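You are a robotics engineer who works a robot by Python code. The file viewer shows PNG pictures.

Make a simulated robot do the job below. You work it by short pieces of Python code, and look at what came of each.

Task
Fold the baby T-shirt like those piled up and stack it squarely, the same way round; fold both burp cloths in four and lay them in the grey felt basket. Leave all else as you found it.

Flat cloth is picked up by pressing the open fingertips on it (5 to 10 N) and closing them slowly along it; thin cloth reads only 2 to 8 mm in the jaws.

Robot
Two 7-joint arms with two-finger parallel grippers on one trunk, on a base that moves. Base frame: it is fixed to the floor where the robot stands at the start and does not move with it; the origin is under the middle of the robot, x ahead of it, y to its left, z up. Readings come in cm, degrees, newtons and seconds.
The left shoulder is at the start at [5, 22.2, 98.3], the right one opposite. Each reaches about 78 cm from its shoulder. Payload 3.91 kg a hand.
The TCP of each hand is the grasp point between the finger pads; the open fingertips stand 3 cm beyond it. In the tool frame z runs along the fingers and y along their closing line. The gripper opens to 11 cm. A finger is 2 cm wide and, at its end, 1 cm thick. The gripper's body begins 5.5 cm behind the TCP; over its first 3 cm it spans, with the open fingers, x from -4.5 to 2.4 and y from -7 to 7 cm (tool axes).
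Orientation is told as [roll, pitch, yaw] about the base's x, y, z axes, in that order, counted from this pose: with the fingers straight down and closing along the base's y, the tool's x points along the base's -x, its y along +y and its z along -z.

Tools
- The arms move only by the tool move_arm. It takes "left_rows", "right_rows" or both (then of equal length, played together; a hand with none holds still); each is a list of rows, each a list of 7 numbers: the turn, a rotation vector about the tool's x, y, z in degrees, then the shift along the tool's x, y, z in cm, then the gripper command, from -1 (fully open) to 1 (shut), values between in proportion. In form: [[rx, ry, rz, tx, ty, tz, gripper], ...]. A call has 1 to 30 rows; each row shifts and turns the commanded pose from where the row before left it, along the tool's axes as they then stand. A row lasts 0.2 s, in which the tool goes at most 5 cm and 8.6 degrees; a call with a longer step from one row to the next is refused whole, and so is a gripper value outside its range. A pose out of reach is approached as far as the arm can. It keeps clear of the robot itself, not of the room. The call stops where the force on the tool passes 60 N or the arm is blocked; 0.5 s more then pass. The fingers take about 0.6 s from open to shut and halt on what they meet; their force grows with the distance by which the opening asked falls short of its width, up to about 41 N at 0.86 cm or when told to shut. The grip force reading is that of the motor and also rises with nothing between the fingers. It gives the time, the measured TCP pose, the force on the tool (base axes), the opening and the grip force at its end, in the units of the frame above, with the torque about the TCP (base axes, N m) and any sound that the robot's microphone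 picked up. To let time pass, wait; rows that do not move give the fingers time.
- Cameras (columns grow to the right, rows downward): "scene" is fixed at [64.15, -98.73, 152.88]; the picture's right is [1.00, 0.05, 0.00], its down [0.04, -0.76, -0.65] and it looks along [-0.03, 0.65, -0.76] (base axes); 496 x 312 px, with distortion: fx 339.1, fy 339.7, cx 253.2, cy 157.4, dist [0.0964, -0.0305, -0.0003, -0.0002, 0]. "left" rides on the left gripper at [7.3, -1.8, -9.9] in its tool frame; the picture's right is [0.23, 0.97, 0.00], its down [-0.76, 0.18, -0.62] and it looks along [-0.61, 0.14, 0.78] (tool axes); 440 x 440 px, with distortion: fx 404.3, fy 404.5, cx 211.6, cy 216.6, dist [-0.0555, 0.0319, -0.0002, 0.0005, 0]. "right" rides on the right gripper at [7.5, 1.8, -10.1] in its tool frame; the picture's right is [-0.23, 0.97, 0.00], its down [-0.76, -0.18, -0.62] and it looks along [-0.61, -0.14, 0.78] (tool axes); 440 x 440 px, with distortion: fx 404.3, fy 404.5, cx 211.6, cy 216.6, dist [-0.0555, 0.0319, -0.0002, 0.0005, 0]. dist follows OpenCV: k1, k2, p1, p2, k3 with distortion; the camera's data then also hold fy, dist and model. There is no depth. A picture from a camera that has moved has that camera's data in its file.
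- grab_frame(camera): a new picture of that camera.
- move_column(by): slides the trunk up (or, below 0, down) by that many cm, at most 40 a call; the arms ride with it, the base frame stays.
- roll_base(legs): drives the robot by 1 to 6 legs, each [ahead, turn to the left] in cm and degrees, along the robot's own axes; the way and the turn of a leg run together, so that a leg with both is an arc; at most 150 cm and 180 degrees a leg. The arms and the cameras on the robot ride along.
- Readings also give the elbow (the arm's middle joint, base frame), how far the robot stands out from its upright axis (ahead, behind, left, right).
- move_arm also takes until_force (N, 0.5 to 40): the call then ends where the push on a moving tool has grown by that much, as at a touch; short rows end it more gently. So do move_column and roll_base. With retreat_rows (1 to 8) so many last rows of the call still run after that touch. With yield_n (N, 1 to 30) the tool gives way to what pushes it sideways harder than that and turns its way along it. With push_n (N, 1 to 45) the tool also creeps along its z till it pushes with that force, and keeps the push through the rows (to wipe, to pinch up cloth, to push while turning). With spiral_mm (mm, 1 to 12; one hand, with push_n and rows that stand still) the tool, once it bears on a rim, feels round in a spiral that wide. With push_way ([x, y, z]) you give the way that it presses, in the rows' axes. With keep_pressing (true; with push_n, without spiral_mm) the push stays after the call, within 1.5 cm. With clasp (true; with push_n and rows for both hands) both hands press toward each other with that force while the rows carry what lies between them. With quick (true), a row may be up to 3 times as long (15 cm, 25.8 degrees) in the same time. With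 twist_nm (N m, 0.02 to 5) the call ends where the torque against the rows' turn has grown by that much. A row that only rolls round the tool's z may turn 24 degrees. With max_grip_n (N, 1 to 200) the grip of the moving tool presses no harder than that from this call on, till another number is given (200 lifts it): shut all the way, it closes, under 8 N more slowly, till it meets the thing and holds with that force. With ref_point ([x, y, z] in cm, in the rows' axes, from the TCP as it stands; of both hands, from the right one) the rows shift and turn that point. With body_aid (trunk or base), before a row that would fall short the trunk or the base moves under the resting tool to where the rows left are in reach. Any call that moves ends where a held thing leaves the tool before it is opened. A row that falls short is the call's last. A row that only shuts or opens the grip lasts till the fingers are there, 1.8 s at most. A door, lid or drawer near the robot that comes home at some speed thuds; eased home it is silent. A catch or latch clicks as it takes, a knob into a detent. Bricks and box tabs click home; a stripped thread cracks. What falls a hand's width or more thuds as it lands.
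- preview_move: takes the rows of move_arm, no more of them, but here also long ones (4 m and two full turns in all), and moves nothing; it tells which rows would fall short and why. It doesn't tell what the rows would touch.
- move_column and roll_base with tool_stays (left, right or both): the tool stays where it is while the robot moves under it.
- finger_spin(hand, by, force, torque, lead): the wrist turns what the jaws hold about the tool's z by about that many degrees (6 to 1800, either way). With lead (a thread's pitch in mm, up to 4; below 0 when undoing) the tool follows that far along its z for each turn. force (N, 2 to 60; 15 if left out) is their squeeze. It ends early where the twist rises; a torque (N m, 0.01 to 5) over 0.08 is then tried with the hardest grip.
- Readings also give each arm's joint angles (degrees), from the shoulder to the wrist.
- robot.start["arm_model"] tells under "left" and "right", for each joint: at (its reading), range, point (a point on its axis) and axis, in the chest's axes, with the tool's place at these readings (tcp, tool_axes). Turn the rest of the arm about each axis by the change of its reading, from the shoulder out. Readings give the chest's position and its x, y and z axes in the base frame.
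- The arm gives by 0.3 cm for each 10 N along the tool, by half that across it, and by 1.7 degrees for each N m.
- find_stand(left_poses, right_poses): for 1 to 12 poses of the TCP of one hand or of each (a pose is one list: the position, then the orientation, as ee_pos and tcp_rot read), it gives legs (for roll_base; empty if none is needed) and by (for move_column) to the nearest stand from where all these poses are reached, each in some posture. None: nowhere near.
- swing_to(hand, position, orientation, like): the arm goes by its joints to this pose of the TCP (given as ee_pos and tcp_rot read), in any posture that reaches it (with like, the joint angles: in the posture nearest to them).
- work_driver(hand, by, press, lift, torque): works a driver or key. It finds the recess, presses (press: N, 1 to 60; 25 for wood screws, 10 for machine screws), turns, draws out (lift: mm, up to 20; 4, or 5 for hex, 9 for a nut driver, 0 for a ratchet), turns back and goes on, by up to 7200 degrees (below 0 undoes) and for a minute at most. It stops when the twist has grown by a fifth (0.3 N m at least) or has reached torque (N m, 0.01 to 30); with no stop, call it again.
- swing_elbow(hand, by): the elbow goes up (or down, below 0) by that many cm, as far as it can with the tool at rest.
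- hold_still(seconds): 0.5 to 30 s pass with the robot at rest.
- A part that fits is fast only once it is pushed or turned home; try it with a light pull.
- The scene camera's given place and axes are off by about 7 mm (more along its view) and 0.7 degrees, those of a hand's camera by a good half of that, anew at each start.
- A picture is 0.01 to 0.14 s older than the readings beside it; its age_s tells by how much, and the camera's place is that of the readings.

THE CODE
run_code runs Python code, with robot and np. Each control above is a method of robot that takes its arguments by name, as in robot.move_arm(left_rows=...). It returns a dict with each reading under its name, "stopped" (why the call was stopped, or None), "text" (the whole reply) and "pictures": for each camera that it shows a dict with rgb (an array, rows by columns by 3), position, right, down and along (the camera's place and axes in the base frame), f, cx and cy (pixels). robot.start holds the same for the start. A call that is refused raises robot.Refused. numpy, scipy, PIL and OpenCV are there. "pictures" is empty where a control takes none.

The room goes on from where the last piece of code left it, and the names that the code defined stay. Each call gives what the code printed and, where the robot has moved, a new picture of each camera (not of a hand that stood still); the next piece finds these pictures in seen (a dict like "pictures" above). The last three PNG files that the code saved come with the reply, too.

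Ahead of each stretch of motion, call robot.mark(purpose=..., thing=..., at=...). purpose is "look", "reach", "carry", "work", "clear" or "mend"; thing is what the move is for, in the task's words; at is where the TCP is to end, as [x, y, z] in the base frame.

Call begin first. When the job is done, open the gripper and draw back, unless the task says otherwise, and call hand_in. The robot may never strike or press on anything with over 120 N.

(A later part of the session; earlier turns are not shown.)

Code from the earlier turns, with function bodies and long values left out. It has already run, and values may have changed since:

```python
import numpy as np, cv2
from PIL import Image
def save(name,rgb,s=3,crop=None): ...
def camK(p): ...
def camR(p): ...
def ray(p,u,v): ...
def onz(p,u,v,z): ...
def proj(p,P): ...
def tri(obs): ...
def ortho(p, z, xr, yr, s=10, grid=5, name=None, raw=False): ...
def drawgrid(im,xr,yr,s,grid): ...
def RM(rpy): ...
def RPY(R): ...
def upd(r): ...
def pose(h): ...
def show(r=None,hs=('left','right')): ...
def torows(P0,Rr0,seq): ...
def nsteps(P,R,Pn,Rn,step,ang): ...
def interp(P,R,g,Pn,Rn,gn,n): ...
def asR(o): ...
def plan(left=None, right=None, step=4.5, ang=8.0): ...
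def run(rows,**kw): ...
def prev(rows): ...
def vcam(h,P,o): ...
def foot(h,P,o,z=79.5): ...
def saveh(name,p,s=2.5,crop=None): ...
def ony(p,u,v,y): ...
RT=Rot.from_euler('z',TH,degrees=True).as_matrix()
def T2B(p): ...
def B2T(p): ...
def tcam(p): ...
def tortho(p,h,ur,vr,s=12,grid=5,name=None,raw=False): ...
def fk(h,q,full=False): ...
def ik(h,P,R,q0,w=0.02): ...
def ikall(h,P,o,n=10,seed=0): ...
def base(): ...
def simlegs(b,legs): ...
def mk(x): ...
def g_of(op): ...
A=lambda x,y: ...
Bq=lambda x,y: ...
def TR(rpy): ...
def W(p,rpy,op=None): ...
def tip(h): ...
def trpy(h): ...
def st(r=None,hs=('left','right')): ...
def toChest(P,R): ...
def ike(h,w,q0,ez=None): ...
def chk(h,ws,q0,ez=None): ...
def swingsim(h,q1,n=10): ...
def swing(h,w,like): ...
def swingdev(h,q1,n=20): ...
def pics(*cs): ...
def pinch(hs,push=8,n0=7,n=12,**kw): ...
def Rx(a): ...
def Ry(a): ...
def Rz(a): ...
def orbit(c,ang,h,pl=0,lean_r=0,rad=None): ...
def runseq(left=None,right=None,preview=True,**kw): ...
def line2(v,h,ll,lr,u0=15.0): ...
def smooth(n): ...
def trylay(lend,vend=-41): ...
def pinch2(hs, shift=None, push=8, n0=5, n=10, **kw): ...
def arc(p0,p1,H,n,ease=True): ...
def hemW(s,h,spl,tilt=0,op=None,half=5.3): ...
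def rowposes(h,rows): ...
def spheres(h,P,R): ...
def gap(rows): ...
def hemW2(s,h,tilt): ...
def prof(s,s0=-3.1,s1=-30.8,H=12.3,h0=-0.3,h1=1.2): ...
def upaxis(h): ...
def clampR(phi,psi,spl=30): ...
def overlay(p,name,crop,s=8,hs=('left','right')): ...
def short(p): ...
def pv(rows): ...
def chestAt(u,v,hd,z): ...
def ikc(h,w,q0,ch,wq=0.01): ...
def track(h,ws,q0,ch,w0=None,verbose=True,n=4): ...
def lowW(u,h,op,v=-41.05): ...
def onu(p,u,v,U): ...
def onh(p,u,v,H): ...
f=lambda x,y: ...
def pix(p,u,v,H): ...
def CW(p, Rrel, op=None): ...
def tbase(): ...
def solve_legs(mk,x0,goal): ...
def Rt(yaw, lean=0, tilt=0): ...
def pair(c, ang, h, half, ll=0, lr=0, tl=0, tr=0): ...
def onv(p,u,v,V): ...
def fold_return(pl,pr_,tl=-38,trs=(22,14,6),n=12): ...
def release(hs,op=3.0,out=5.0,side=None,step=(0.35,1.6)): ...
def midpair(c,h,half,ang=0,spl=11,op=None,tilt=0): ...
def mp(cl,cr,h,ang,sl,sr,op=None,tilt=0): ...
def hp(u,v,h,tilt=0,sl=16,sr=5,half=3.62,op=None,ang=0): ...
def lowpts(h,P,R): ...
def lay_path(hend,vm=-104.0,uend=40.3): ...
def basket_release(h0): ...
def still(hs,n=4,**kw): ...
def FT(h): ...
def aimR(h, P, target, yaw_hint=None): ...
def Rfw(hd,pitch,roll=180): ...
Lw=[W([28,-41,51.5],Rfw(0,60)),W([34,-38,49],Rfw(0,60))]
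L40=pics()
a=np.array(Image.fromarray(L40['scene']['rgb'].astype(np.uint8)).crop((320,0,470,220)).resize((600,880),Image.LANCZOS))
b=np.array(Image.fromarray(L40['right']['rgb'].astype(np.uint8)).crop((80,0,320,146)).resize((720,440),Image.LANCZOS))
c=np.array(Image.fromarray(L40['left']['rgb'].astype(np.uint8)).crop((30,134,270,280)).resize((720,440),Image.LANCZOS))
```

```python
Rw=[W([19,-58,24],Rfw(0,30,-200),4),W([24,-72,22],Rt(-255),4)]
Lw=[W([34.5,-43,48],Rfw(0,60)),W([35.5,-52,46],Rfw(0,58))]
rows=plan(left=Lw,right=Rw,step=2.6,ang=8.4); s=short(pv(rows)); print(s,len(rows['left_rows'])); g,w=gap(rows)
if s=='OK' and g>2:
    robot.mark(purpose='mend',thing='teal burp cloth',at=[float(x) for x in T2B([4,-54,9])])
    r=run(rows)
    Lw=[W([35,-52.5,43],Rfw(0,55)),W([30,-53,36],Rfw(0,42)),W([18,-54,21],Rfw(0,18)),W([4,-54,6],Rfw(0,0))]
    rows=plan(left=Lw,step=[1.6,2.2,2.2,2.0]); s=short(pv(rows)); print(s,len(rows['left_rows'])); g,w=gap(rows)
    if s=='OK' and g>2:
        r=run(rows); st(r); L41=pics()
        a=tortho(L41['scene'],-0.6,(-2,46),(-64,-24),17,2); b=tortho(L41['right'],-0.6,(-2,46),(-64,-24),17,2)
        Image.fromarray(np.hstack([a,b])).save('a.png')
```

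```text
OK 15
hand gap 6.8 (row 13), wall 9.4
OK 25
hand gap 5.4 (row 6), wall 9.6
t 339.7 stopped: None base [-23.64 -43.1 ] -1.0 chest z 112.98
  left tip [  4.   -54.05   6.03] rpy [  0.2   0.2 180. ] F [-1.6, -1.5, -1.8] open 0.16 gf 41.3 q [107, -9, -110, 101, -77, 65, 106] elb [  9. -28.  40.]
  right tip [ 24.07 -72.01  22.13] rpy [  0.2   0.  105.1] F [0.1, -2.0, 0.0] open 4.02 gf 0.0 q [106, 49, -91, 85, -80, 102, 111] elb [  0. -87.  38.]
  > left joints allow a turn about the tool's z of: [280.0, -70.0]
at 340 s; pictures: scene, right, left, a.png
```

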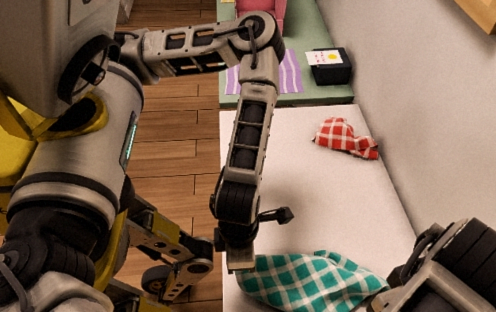

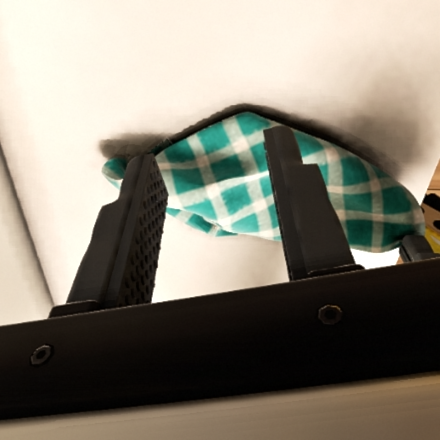

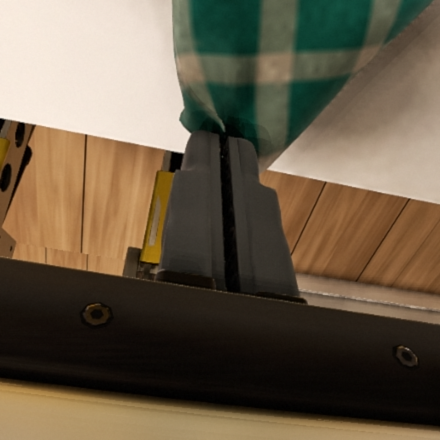

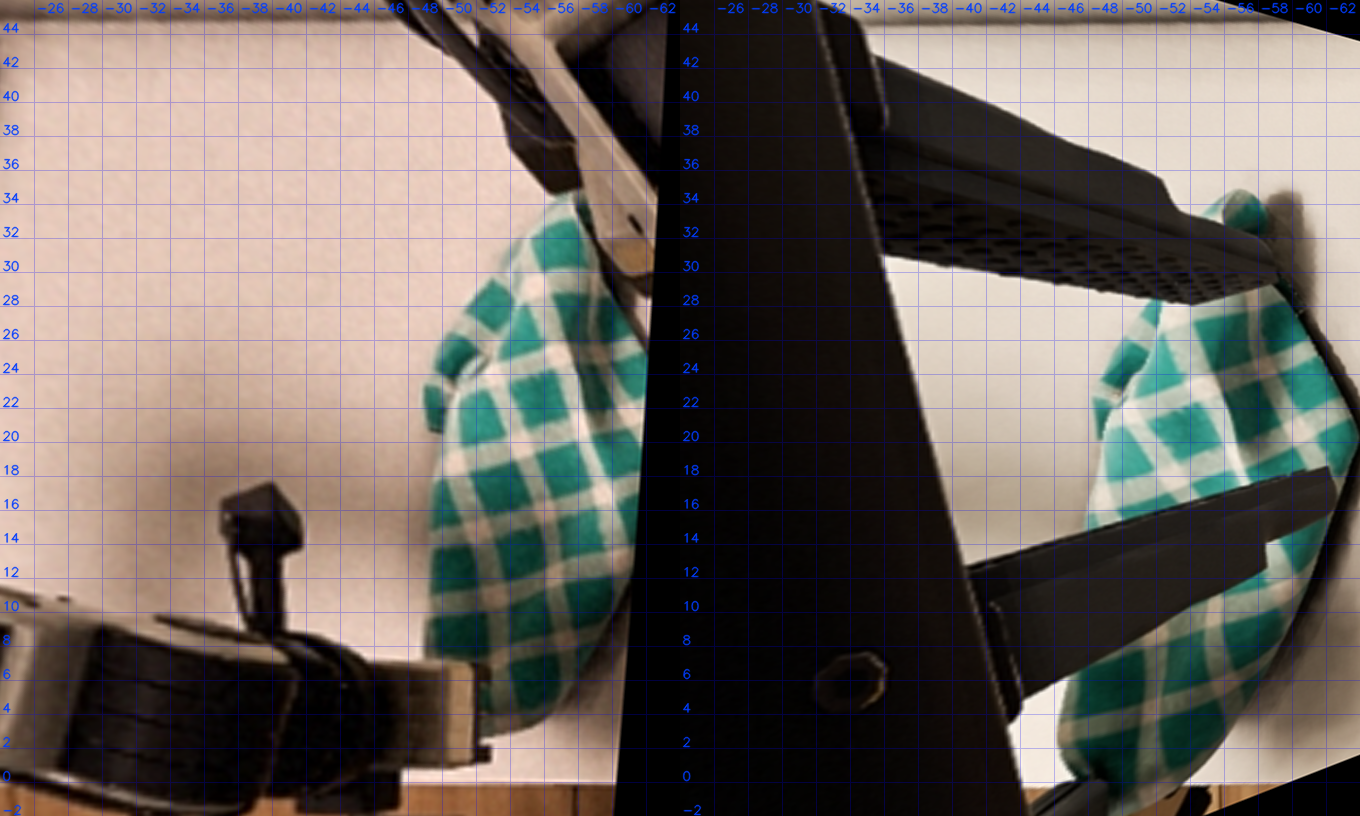

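```python
import inspect
P=pics('scene','left','right')
print(type(P))
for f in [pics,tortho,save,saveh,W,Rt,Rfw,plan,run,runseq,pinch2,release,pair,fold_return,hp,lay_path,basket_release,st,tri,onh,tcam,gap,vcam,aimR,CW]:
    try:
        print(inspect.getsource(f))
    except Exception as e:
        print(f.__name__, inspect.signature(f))
```

```text
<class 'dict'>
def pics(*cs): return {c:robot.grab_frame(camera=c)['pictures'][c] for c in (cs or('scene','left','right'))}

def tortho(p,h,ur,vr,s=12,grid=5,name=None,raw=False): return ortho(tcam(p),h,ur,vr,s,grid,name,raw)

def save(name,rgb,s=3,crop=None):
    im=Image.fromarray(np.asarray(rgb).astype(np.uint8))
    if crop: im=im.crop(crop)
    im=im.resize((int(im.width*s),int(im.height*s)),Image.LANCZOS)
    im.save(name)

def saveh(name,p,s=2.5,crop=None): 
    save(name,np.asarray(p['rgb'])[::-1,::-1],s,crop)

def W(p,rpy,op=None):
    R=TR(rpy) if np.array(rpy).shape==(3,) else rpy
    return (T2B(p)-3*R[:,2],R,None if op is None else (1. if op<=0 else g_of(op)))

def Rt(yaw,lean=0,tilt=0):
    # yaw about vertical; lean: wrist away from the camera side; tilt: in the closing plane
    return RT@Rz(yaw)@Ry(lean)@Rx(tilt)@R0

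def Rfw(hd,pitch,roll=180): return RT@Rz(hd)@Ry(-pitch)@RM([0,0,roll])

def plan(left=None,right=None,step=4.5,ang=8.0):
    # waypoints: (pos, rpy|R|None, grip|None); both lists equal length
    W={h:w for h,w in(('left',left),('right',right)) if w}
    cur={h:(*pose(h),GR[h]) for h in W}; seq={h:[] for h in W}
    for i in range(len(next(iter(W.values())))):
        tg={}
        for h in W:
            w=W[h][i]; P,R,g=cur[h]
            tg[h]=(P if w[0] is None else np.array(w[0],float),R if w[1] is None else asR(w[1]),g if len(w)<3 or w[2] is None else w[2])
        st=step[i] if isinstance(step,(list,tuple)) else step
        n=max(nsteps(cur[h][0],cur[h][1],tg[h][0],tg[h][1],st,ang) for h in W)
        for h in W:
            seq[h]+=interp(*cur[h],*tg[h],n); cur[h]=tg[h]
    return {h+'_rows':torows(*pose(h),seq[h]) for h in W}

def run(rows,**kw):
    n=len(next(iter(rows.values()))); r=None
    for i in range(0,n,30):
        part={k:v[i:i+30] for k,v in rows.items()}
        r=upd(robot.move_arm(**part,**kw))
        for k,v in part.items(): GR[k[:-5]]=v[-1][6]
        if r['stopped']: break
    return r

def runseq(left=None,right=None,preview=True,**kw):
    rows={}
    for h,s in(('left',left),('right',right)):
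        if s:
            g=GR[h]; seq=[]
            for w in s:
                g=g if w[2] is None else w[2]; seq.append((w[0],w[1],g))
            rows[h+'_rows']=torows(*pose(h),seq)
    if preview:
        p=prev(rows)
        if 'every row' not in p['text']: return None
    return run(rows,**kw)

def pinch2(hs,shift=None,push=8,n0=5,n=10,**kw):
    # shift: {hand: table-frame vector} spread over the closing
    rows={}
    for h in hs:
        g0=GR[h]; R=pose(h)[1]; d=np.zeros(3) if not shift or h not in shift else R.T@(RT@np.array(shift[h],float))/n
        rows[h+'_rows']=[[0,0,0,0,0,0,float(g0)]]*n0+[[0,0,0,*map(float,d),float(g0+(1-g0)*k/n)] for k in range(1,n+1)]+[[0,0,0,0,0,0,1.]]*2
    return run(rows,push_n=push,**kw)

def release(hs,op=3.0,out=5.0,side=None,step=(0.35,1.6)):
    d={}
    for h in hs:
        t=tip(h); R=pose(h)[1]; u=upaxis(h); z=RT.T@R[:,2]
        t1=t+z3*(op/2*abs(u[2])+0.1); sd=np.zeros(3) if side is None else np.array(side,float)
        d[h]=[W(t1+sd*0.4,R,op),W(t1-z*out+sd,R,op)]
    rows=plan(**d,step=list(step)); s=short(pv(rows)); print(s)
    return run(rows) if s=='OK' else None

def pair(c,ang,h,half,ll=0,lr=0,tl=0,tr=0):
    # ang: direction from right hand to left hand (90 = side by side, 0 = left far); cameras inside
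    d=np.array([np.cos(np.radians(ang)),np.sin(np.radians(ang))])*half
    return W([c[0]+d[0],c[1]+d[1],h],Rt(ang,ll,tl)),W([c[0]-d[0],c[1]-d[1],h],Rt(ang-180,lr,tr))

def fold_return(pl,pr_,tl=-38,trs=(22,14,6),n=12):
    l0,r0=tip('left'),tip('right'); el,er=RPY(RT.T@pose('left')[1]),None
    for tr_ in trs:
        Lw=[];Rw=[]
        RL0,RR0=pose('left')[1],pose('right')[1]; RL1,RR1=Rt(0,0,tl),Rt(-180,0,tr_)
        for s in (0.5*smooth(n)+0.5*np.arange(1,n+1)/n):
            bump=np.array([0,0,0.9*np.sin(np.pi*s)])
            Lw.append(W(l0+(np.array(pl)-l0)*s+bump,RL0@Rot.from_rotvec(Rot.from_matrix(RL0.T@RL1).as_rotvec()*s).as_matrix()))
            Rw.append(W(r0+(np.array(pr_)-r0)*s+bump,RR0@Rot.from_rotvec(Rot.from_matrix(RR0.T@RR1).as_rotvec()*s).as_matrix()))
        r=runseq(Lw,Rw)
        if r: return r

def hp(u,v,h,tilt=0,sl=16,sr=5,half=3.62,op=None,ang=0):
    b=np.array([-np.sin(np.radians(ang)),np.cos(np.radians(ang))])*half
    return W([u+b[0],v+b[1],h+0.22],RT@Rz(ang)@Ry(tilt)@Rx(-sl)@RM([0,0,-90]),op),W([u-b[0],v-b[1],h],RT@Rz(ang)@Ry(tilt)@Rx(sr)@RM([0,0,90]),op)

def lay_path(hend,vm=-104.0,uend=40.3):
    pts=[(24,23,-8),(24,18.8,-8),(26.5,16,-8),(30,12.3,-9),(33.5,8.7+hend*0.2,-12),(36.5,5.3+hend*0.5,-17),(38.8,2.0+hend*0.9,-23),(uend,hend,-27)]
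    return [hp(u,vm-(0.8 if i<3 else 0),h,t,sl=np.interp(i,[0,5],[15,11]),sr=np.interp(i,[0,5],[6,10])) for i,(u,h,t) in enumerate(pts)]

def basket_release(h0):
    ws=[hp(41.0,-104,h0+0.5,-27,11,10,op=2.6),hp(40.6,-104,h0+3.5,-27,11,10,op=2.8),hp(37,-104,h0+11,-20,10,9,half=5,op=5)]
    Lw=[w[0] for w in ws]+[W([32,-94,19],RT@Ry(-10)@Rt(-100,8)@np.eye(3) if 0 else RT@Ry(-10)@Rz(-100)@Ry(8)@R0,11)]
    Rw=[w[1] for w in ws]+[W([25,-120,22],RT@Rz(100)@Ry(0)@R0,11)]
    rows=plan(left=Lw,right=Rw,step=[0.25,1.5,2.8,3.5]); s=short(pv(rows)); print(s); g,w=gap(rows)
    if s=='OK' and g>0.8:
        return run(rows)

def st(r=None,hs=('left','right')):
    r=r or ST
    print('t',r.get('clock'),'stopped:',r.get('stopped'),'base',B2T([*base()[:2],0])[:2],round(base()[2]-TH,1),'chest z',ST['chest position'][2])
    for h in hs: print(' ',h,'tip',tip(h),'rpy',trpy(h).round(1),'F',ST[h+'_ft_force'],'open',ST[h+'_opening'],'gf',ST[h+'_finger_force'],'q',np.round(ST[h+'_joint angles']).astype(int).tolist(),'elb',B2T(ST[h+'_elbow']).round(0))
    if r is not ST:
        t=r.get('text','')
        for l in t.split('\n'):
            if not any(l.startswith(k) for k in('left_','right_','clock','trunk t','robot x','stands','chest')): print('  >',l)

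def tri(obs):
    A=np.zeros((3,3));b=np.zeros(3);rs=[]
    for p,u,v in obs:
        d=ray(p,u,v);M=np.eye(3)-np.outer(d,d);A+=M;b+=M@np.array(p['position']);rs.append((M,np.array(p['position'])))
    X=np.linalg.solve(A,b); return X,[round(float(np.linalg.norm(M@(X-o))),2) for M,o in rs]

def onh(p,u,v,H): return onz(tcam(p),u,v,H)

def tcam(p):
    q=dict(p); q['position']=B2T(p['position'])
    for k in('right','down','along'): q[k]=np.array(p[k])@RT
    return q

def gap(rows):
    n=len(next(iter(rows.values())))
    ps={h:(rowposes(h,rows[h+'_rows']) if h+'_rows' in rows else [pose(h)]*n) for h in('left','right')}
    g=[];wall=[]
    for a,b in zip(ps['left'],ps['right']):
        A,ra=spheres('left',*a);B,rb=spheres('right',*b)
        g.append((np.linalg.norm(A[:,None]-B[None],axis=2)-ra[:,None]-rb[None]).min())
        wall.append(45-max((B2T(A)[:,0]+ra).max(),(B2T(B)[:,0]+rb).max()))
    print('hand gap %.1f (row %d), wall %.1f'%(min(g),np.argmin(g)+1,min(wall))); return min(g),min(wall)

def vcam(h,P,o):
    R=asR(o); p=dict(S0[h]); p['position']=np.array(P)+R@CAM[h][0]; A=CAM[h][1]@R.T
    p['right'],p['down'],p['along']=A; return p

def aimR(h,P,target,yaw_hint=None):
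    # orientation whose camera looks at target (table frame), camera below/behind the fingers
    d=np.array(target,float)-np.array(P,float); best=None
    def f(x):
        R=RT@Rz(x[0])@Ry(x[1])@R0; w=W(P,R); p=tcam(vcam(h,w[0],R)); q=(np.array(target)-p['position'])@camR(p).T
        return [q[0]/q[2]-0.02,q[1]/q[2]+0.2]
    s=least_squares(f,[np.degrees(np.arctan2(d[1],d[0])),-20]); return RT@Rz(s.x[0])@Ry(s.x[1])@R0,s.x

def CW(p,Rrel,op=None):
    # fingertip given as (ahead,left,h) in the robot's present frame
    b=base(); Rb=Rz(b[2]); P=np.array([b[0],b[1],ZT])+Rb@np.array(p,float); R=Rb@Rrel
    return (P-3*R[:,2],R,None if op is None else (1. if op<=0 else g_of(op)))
at 340 s; pictures: none, as the robot has not moved
```

```python
save('s.png',P['scene']['rgb'],2.5); saveh('l.png',P['left'],2); saveh('r.png',P['right'],2); st()
```

```text
t 339.7 stopped: None base [-23.64 -43.1 ] -1.0 chest z 112.98
  left tip [  4.   -54.05   6.03] rpy [  0.2   0.2 180. ] F [-1.6, -1.5, -1.8] open 0.16 gf 41.3 q [107, -9, -110, 101, -77, 65, 106] elb [  9. -28.  40.]
  right tip [ 24.07 -72.01  22.13] rpy [  0.2   0.  105.1] F [0.1, -2.0, 0.0] open 4.02 gf 0.0 q [106, 49, -91, 85, -80, 102, 111] elb [  0. -87.  38.]
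at 340 s; pictures: s.png, l.png, r.png
```

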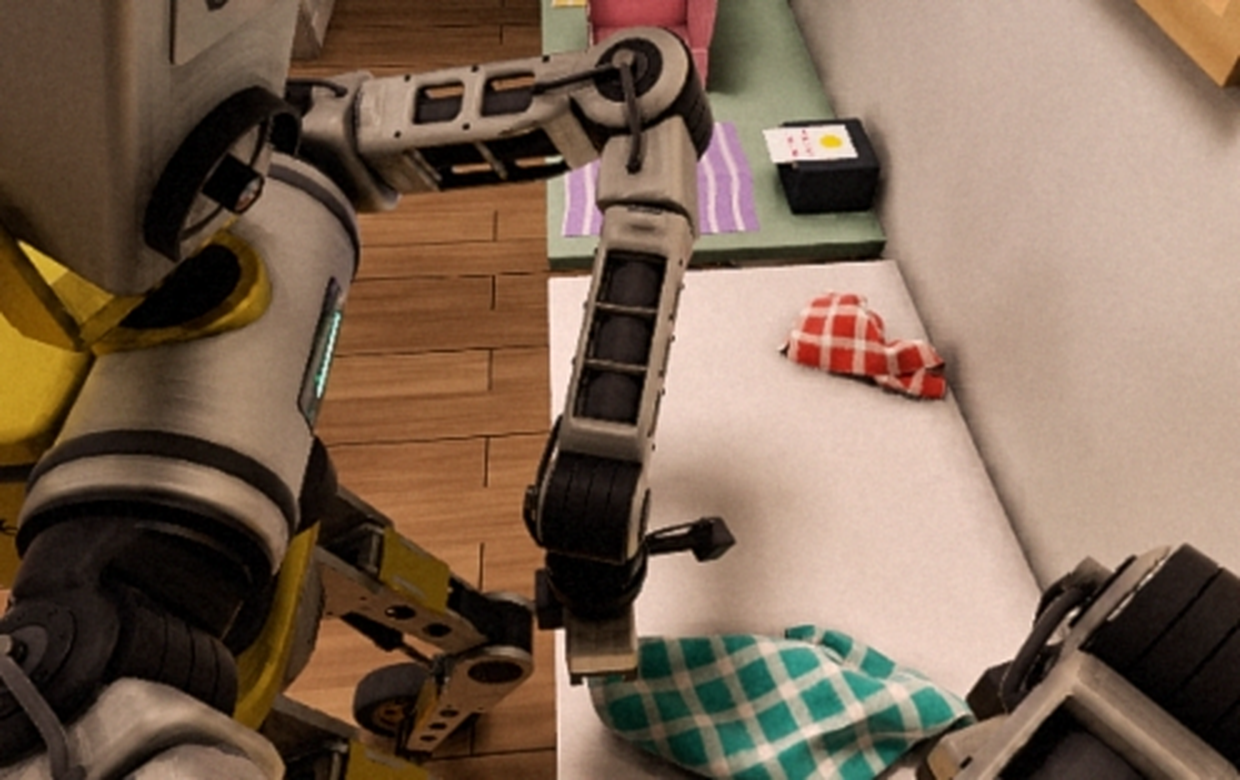

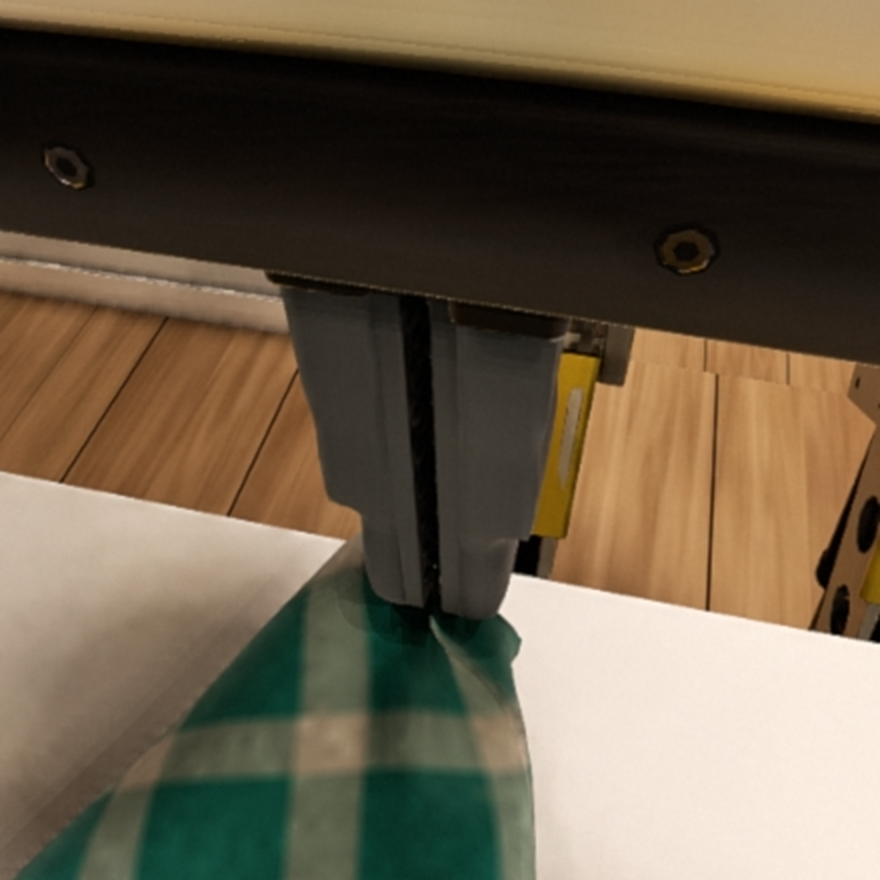

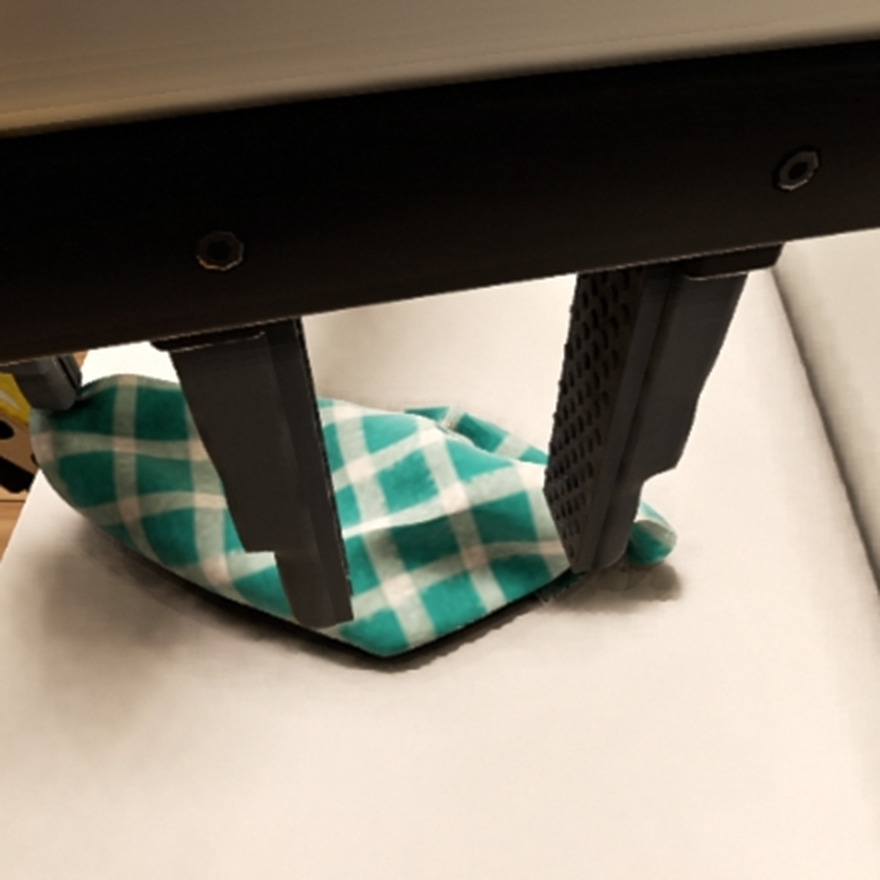

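```python
acc=[pics('scene','right') for _ in range(8)]
def avgpic(acc,c):
    p=dict(acc[0][c]); p['rgb']=np.mean([np.asarray(a[c]['rgb']).astype(float) for a in acc],0).astype(np.uint8); return p
Ps=avgpic(acc,'scene');Pr=avgpic(acc,'right')
save('s.png',Ps['rgb'],7,(225,235,405,312))
saveh('r.png',Pr,3.5,(0,160,360,350))
tortho(Pr,0.5,(0,42),(-70,-40),25,5,'o.png')
```

```text
at 340 s; pictures: s.png, r.png, o.png
```

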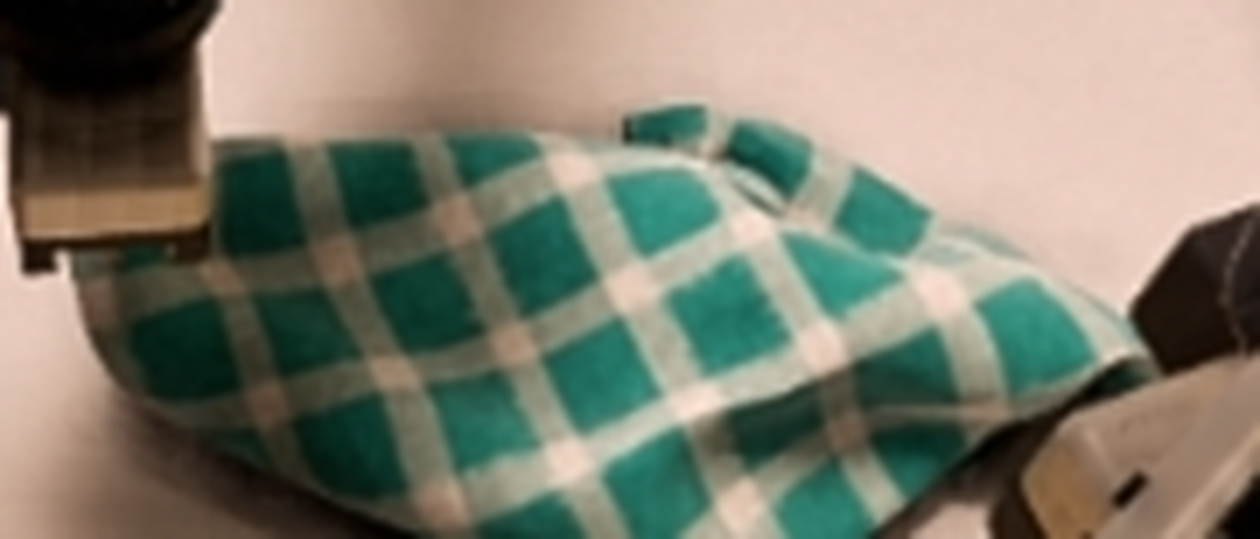

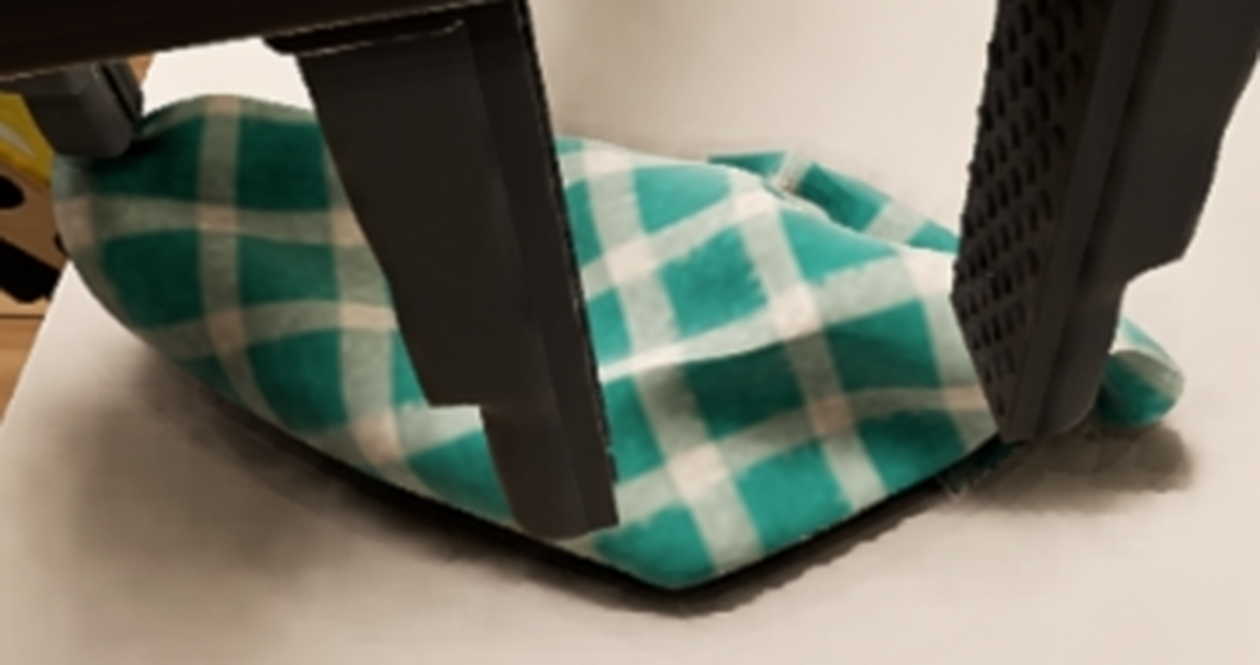

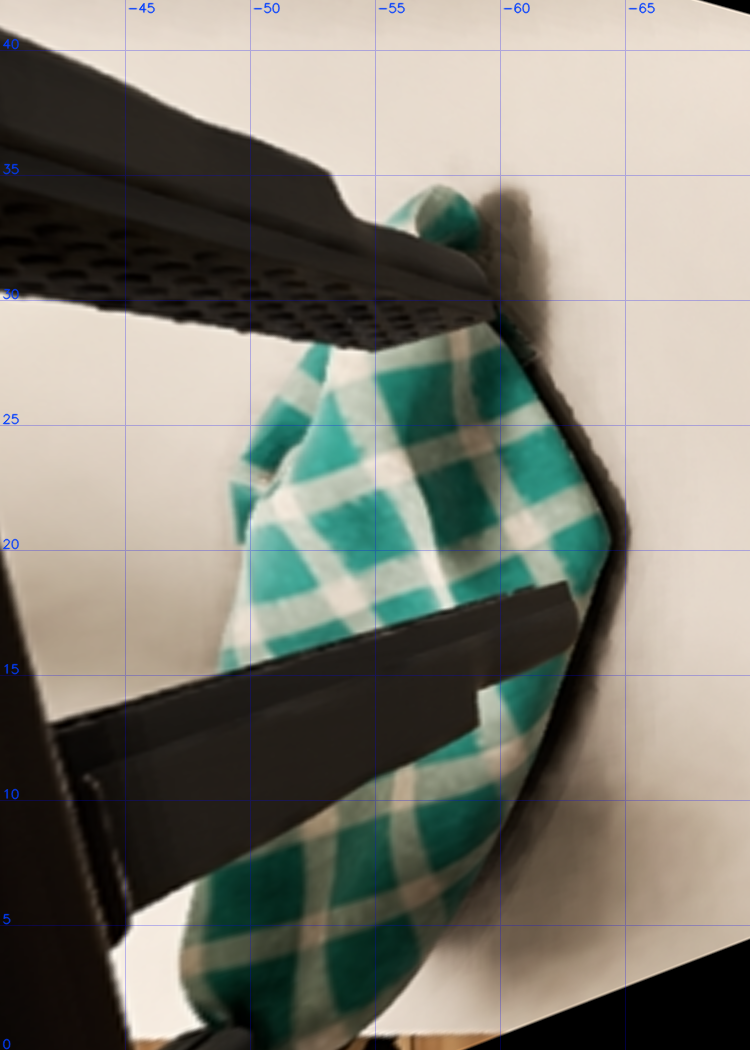

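```python
rows=plan(right=[W([24,-60,18],Rt(-175,0),4),W([24,-46.5,10.5],Rt(-95,0),5)],step=3.5)
print(short(pv(rows))); gap(rows)
print(len(rows['right_rows']))
```

```text
OK
hand gap 2.0 (row 18), wall 10.0
20
at 340 s; pictures: scene
```

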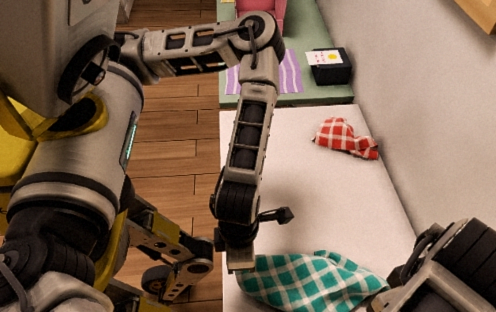

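```python
robot.mark(purpose='reach',thing='teal burp cloth, second corner',at=list(map(float,W([25,-46.5,10.5],Rt(-95,0))[0])))
rows=plan(right=[W([25.5,-60,18],Rt(-175,0),4),W([25,-46.5,10.5],Rt(-95,0),5)],step=3.5)
g,w=gap(rows)
if g>1.5:
    r=run(rows); st(r)
    acc=[pics('scene','right') for _ in range(6)]; Ps2=avgpic(acc,'scene');Pr2=avgpic(acc,'right')
    saveh('r.png',Pr2,2.5); tortho(Pr2,0,(12,40),(-62,-38),30,2,'o.png')
```

```text
hand gap 3.0 (row 18), wall 8.5
t 344.5 stopped: None base [-23.64 -43.1 ] -1.0 chest z 113.05
  left tip [  4.04 -54.02   6.07] rpy [  0.2   0.2 180. ] F [0.3, 0.3, -1.4] open 0.16 gf 40.8 q [107, -9, -110, 101, -77, 65, 106] elb [  9. -28.  40.]
  right tip [ 25.07 -46.44  10.43] rpy [  0.1   0.1 -94.7] F [-0.7, -1.5, 0.1] open 4.99 gf 0.1 q [91, 14, -90, 77, -89, 90, -23] elb [ 10. -71.  32.]
  > right joints allow a turn about the tool's z of: [190.0, -140.0]
at 345 s; pictures: scene, right, r.png, o.png
```

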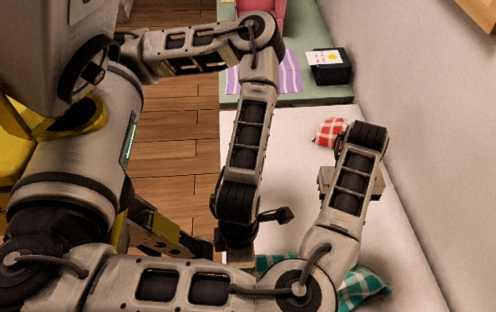

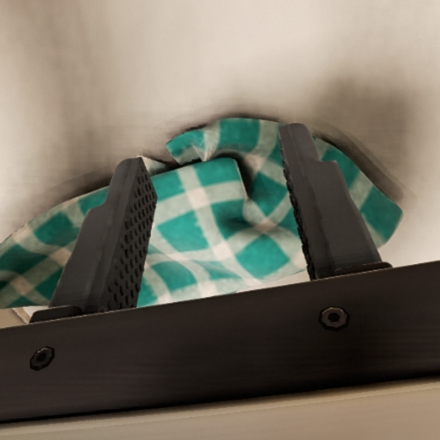

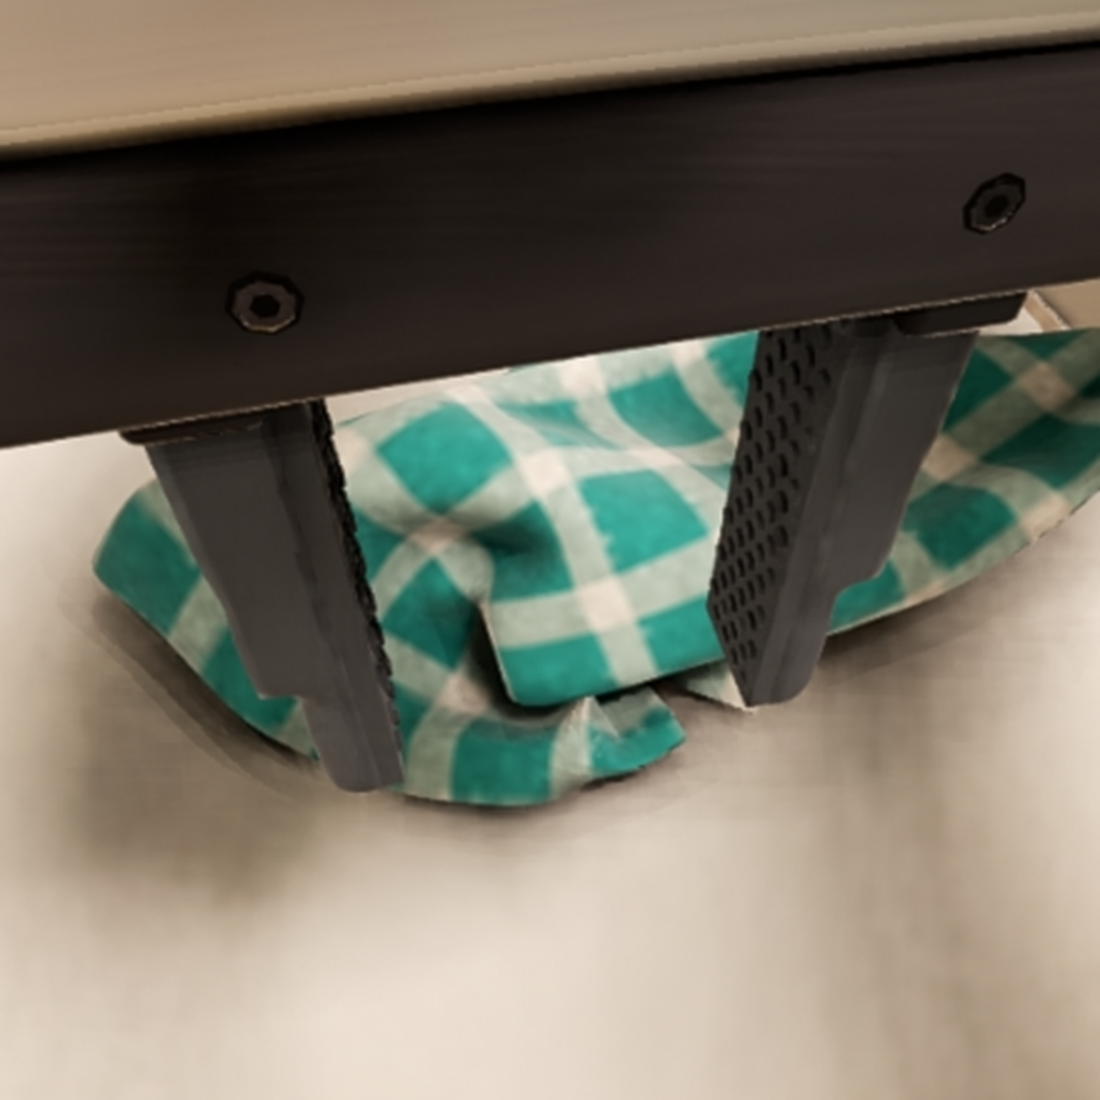

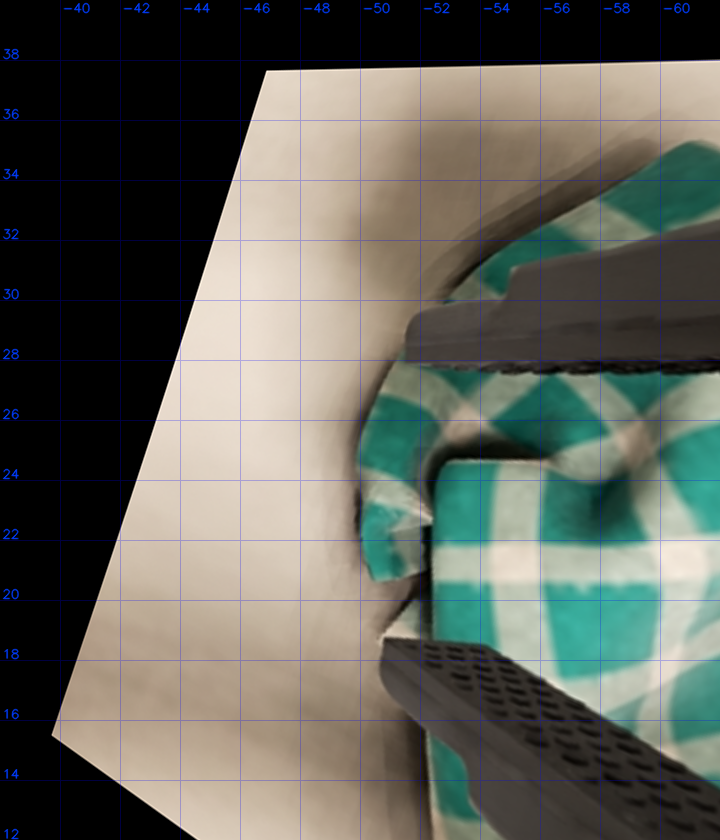

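```python
saveh('r.png',Pr2,8,(170,230,320,340))
saveh('r0.png',Pr,10,(185,185,305,255))
save('s.png',Ps['rgb'],16,(300,240,375,285))
print(tcam(Pr2)['position'],tcam(Pr)['position'],tcam(Ps)['position'])
```

```text
[ 27.4  -39.32  23.54] [ 24.34 -79.65  35.3 ] [  4.26 -82.62  71.88]
at 345 s; pictures: r.png, r0.png, s.png
```

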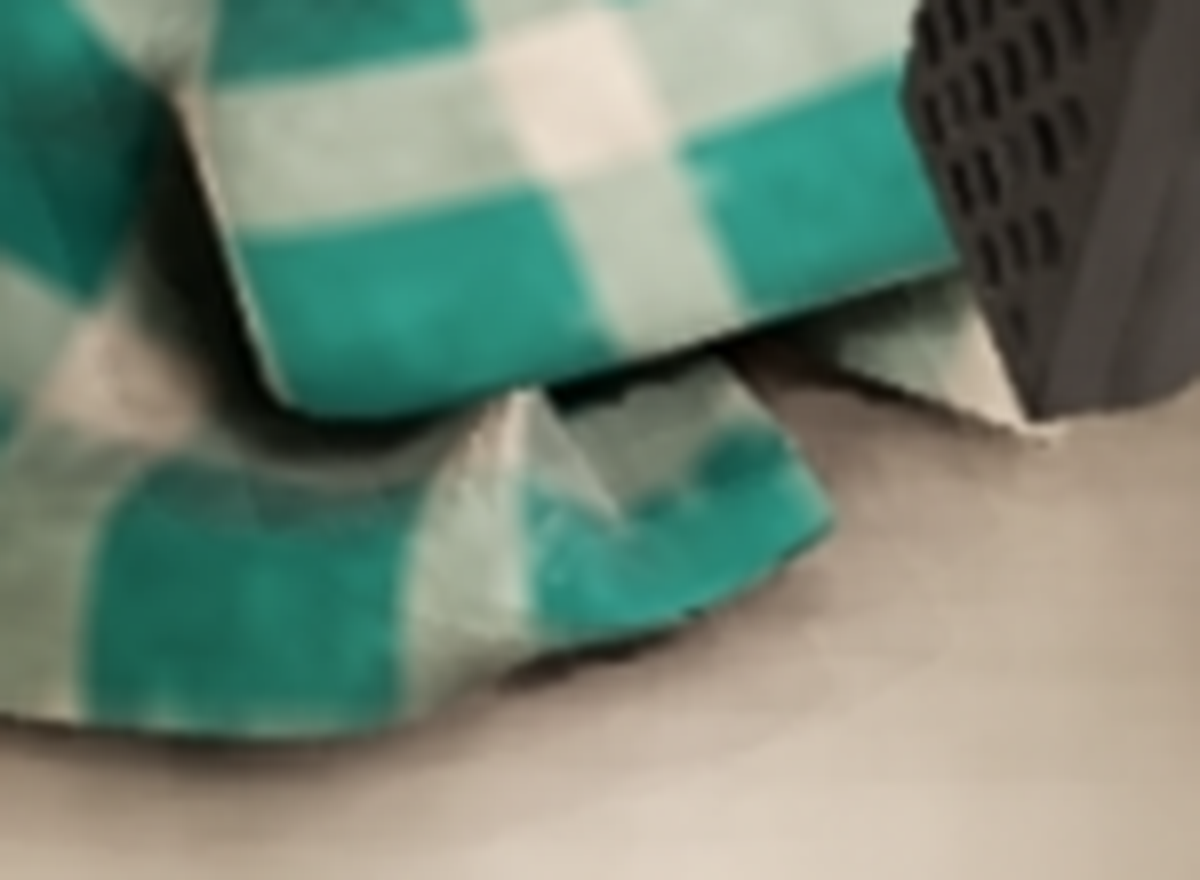

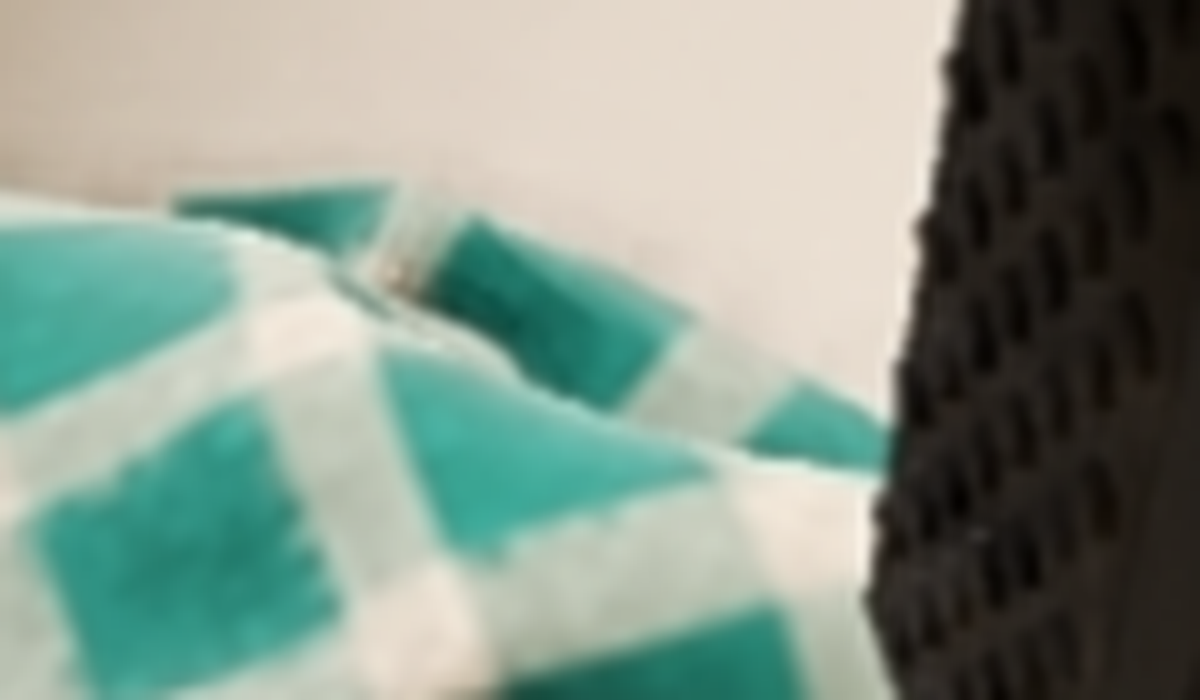

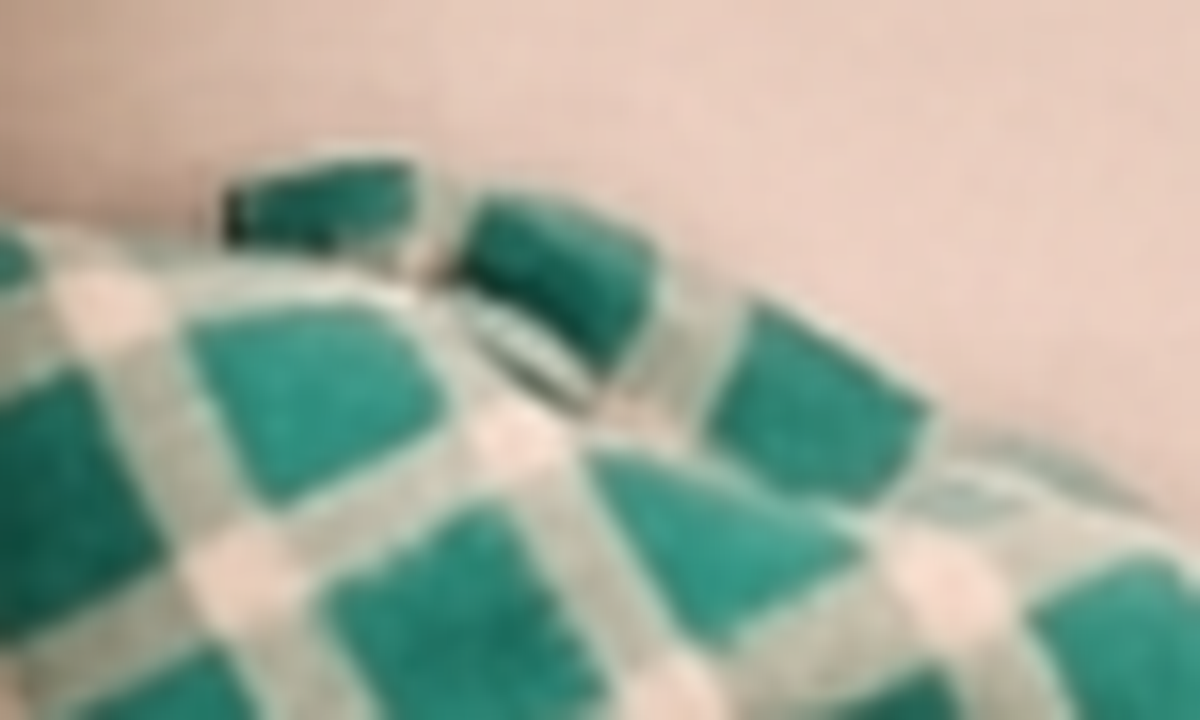

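```python
def U(x,y,s,c): return (439.5-(x/s+c[0]), 439.5-(y/s+c[1]))
def Sx(x,y,s,c): return (x/s+c[0]-0.5,y/s+c[1]-0.5)
c2=(170,230);c0=(185,185);cs=(300,240)
def T3(*obs):
    X,res=tri(list(obs)); return B2T(X).round(2),res
print('A',T3((Pr2,*U(832,520,8,c2)),(Pr,*U(172,198,10,c0)),(Ps,*Sx(228,185,16,cs))))
print('e1',T3((Pr2,*U(540,650,8,c2)),(Pr,*U(402,182,10,c0)),(Ps,*Sx(415,152,16,cs))))
print('e2',T3((Pr2,*U(400,722,8,c2)),(Pr,*U(475,215,10,c0)),(Ps,*Sx(485,190,16,cs))))
print('e3',T3((Pr2,*U(85,722,8,c2)),(Pr,*U(695,318,10,c0)),(Ps,*Sx(660,240,16,cs))))
print('cross',T3((Pr2,*U(120,385,8,c2)),(Ps,*Sx(640,420,16,cs))))
print('cross top',T3((Pr2,*U(578,95,8,c2)),(Pr,*U(300,330,10,c0))), T3((Pr2,*U(578,95,8,c2)),(Ps,*Sx(400,285,16,cs))))
for H in (-0.8,0,1,2): print(H,onh(Pr2,*U(290,410,8,c2),H),onh(Pr2,*U(600,365,8,c2),H),onh(Pr2,*U(1040,432,8,c2),H))
```

```text
A (array([ 20.53, -49.93,   0.94]), [0.41, 0.25, 0.18])
e1 (array([ 23.12, -49.61,   0.97]), [0.35, 0.27, 0.09])
e2 (array([ 24.11, -49.72,   0.34]), [0.47, 0.46, 0.13])
e3 (array([ 26.5 , -50.6 ,  -0.08]), [0.39, 0.3, 0.09])
cross (array([ 25.65, -53.25,   0.21]), [0.26, 0.26])
cross top (array([ 21.96, -53.25,   2.8 ]), [0.01, 0.01]) (array([ 21.96, -52.65,   3.55]), [0.23, 0.23])
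-0.8 [ 24.49 -53.28  -0.8 ] [ 21.79 -52.88  -0.8 ] [ 18.41 -51.08  -0.8 ]
0 [ 24.58 -52.82   0.  ] [ 21.98 -52.43   0.  ] [ 18.71 -50.69   0.  ]
1 [ 24.7  -52.25   1.  ] [ 22.21 -51.88   1.  ] [ 19.08 -50.21   1.  ]
2 [ 24.82 -51.67   2.  ] [ 22.44 -51.32   2.  ] [ 19.45 -49.72   2.  ]
at 345 s; pictures: none, as the robot has not moved
```

```python
rows=plan(right=[W([23.5,-50.0,3.2],Rt(-92,0),3.2),W([23.4,-50.5,0.6],Rt(-92,0),3.2)],step=[2.5,1.0])
s=short(pv(rows)); g,w=gap(rows); print(s)
if s=='OK' and g>1.2:
    robot.mark(purpose='reach',thing='teal burp cloth, second corner',at=list(map(float,W([23.4,-50.5,-0.8],Rt(-92,0))[0])))
    r=run(rows); st(r,['right'])
    Pr3=pics('right')['right']; saveh('r.png',Pr3,4,(110,170,380,400))
```

```text
hand gap 2.2 (row 2), wall 12.1
OK
t 346.4 stopped: None base [-23.64 -43.1 ] -1.0 chest z 113.02
  right tip [ 23.4  -50.6    0.57] rpy [  0.1   0.  -92.5] F [0.6, -1.3, 1.3] open 3.2 gf 0.1 q [83, 21, -97, 84, -96, 79, -25] elb [  9. -75.  28.]
  > right joints allow a turn about the tool's z of: [200.0, -140.0]
at 346 s; pictures: scene, right, r.png
```

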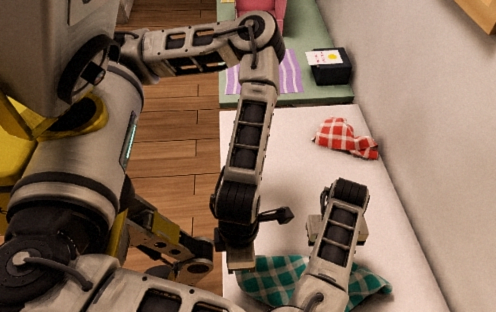

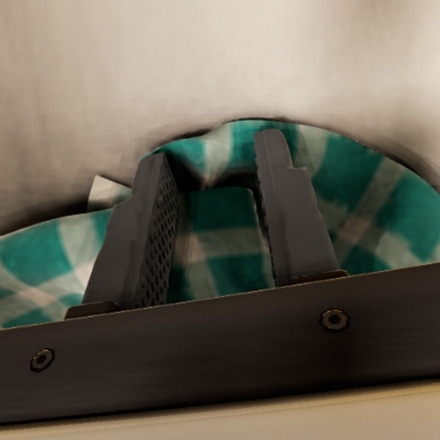

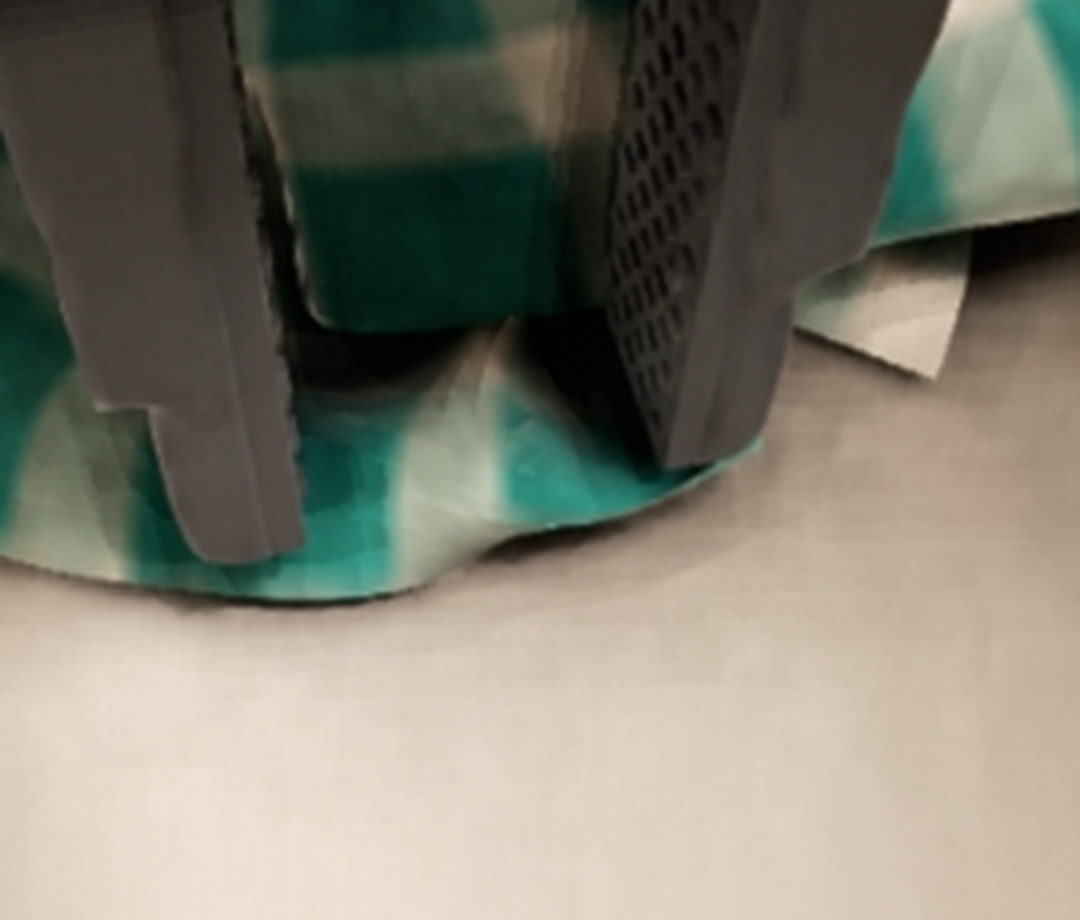

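```python
r=run(plan(right=[W([23.4,-50.2,-0.65],Rt(-92,0),3.2)],step=0.6))
robot.mark(purpose='work',thing='teal burp cloth, pinch second corner',at=list(map(float,W([23.4,-50.2,-0.8],Rt(-92,0))[0])))
r=pinch2(['right'],push=8); st(r,['right'])
Pr3=pics('right')['right']; saveh('r.png',Pr3,4,(110,170,380,400))
```

```text
t 357.6 stopped: None base [-23.64 -43.1 ] -1.0 chest z 113.02
  right tip [ 23.41 -50.17  -0.77] rpy [  0.2   0.1 -91.8] F [-0.1, 2.6, 7.4] open 0.23 gf 40.9 q [81, 20, -98, 82, -97, 78, -26] elb [  9. -74.  27.]
  > right joints allow a turn about the tool's z of: [200.0, -140.0]
at 358 s; pictures: scene, right, r.png
```

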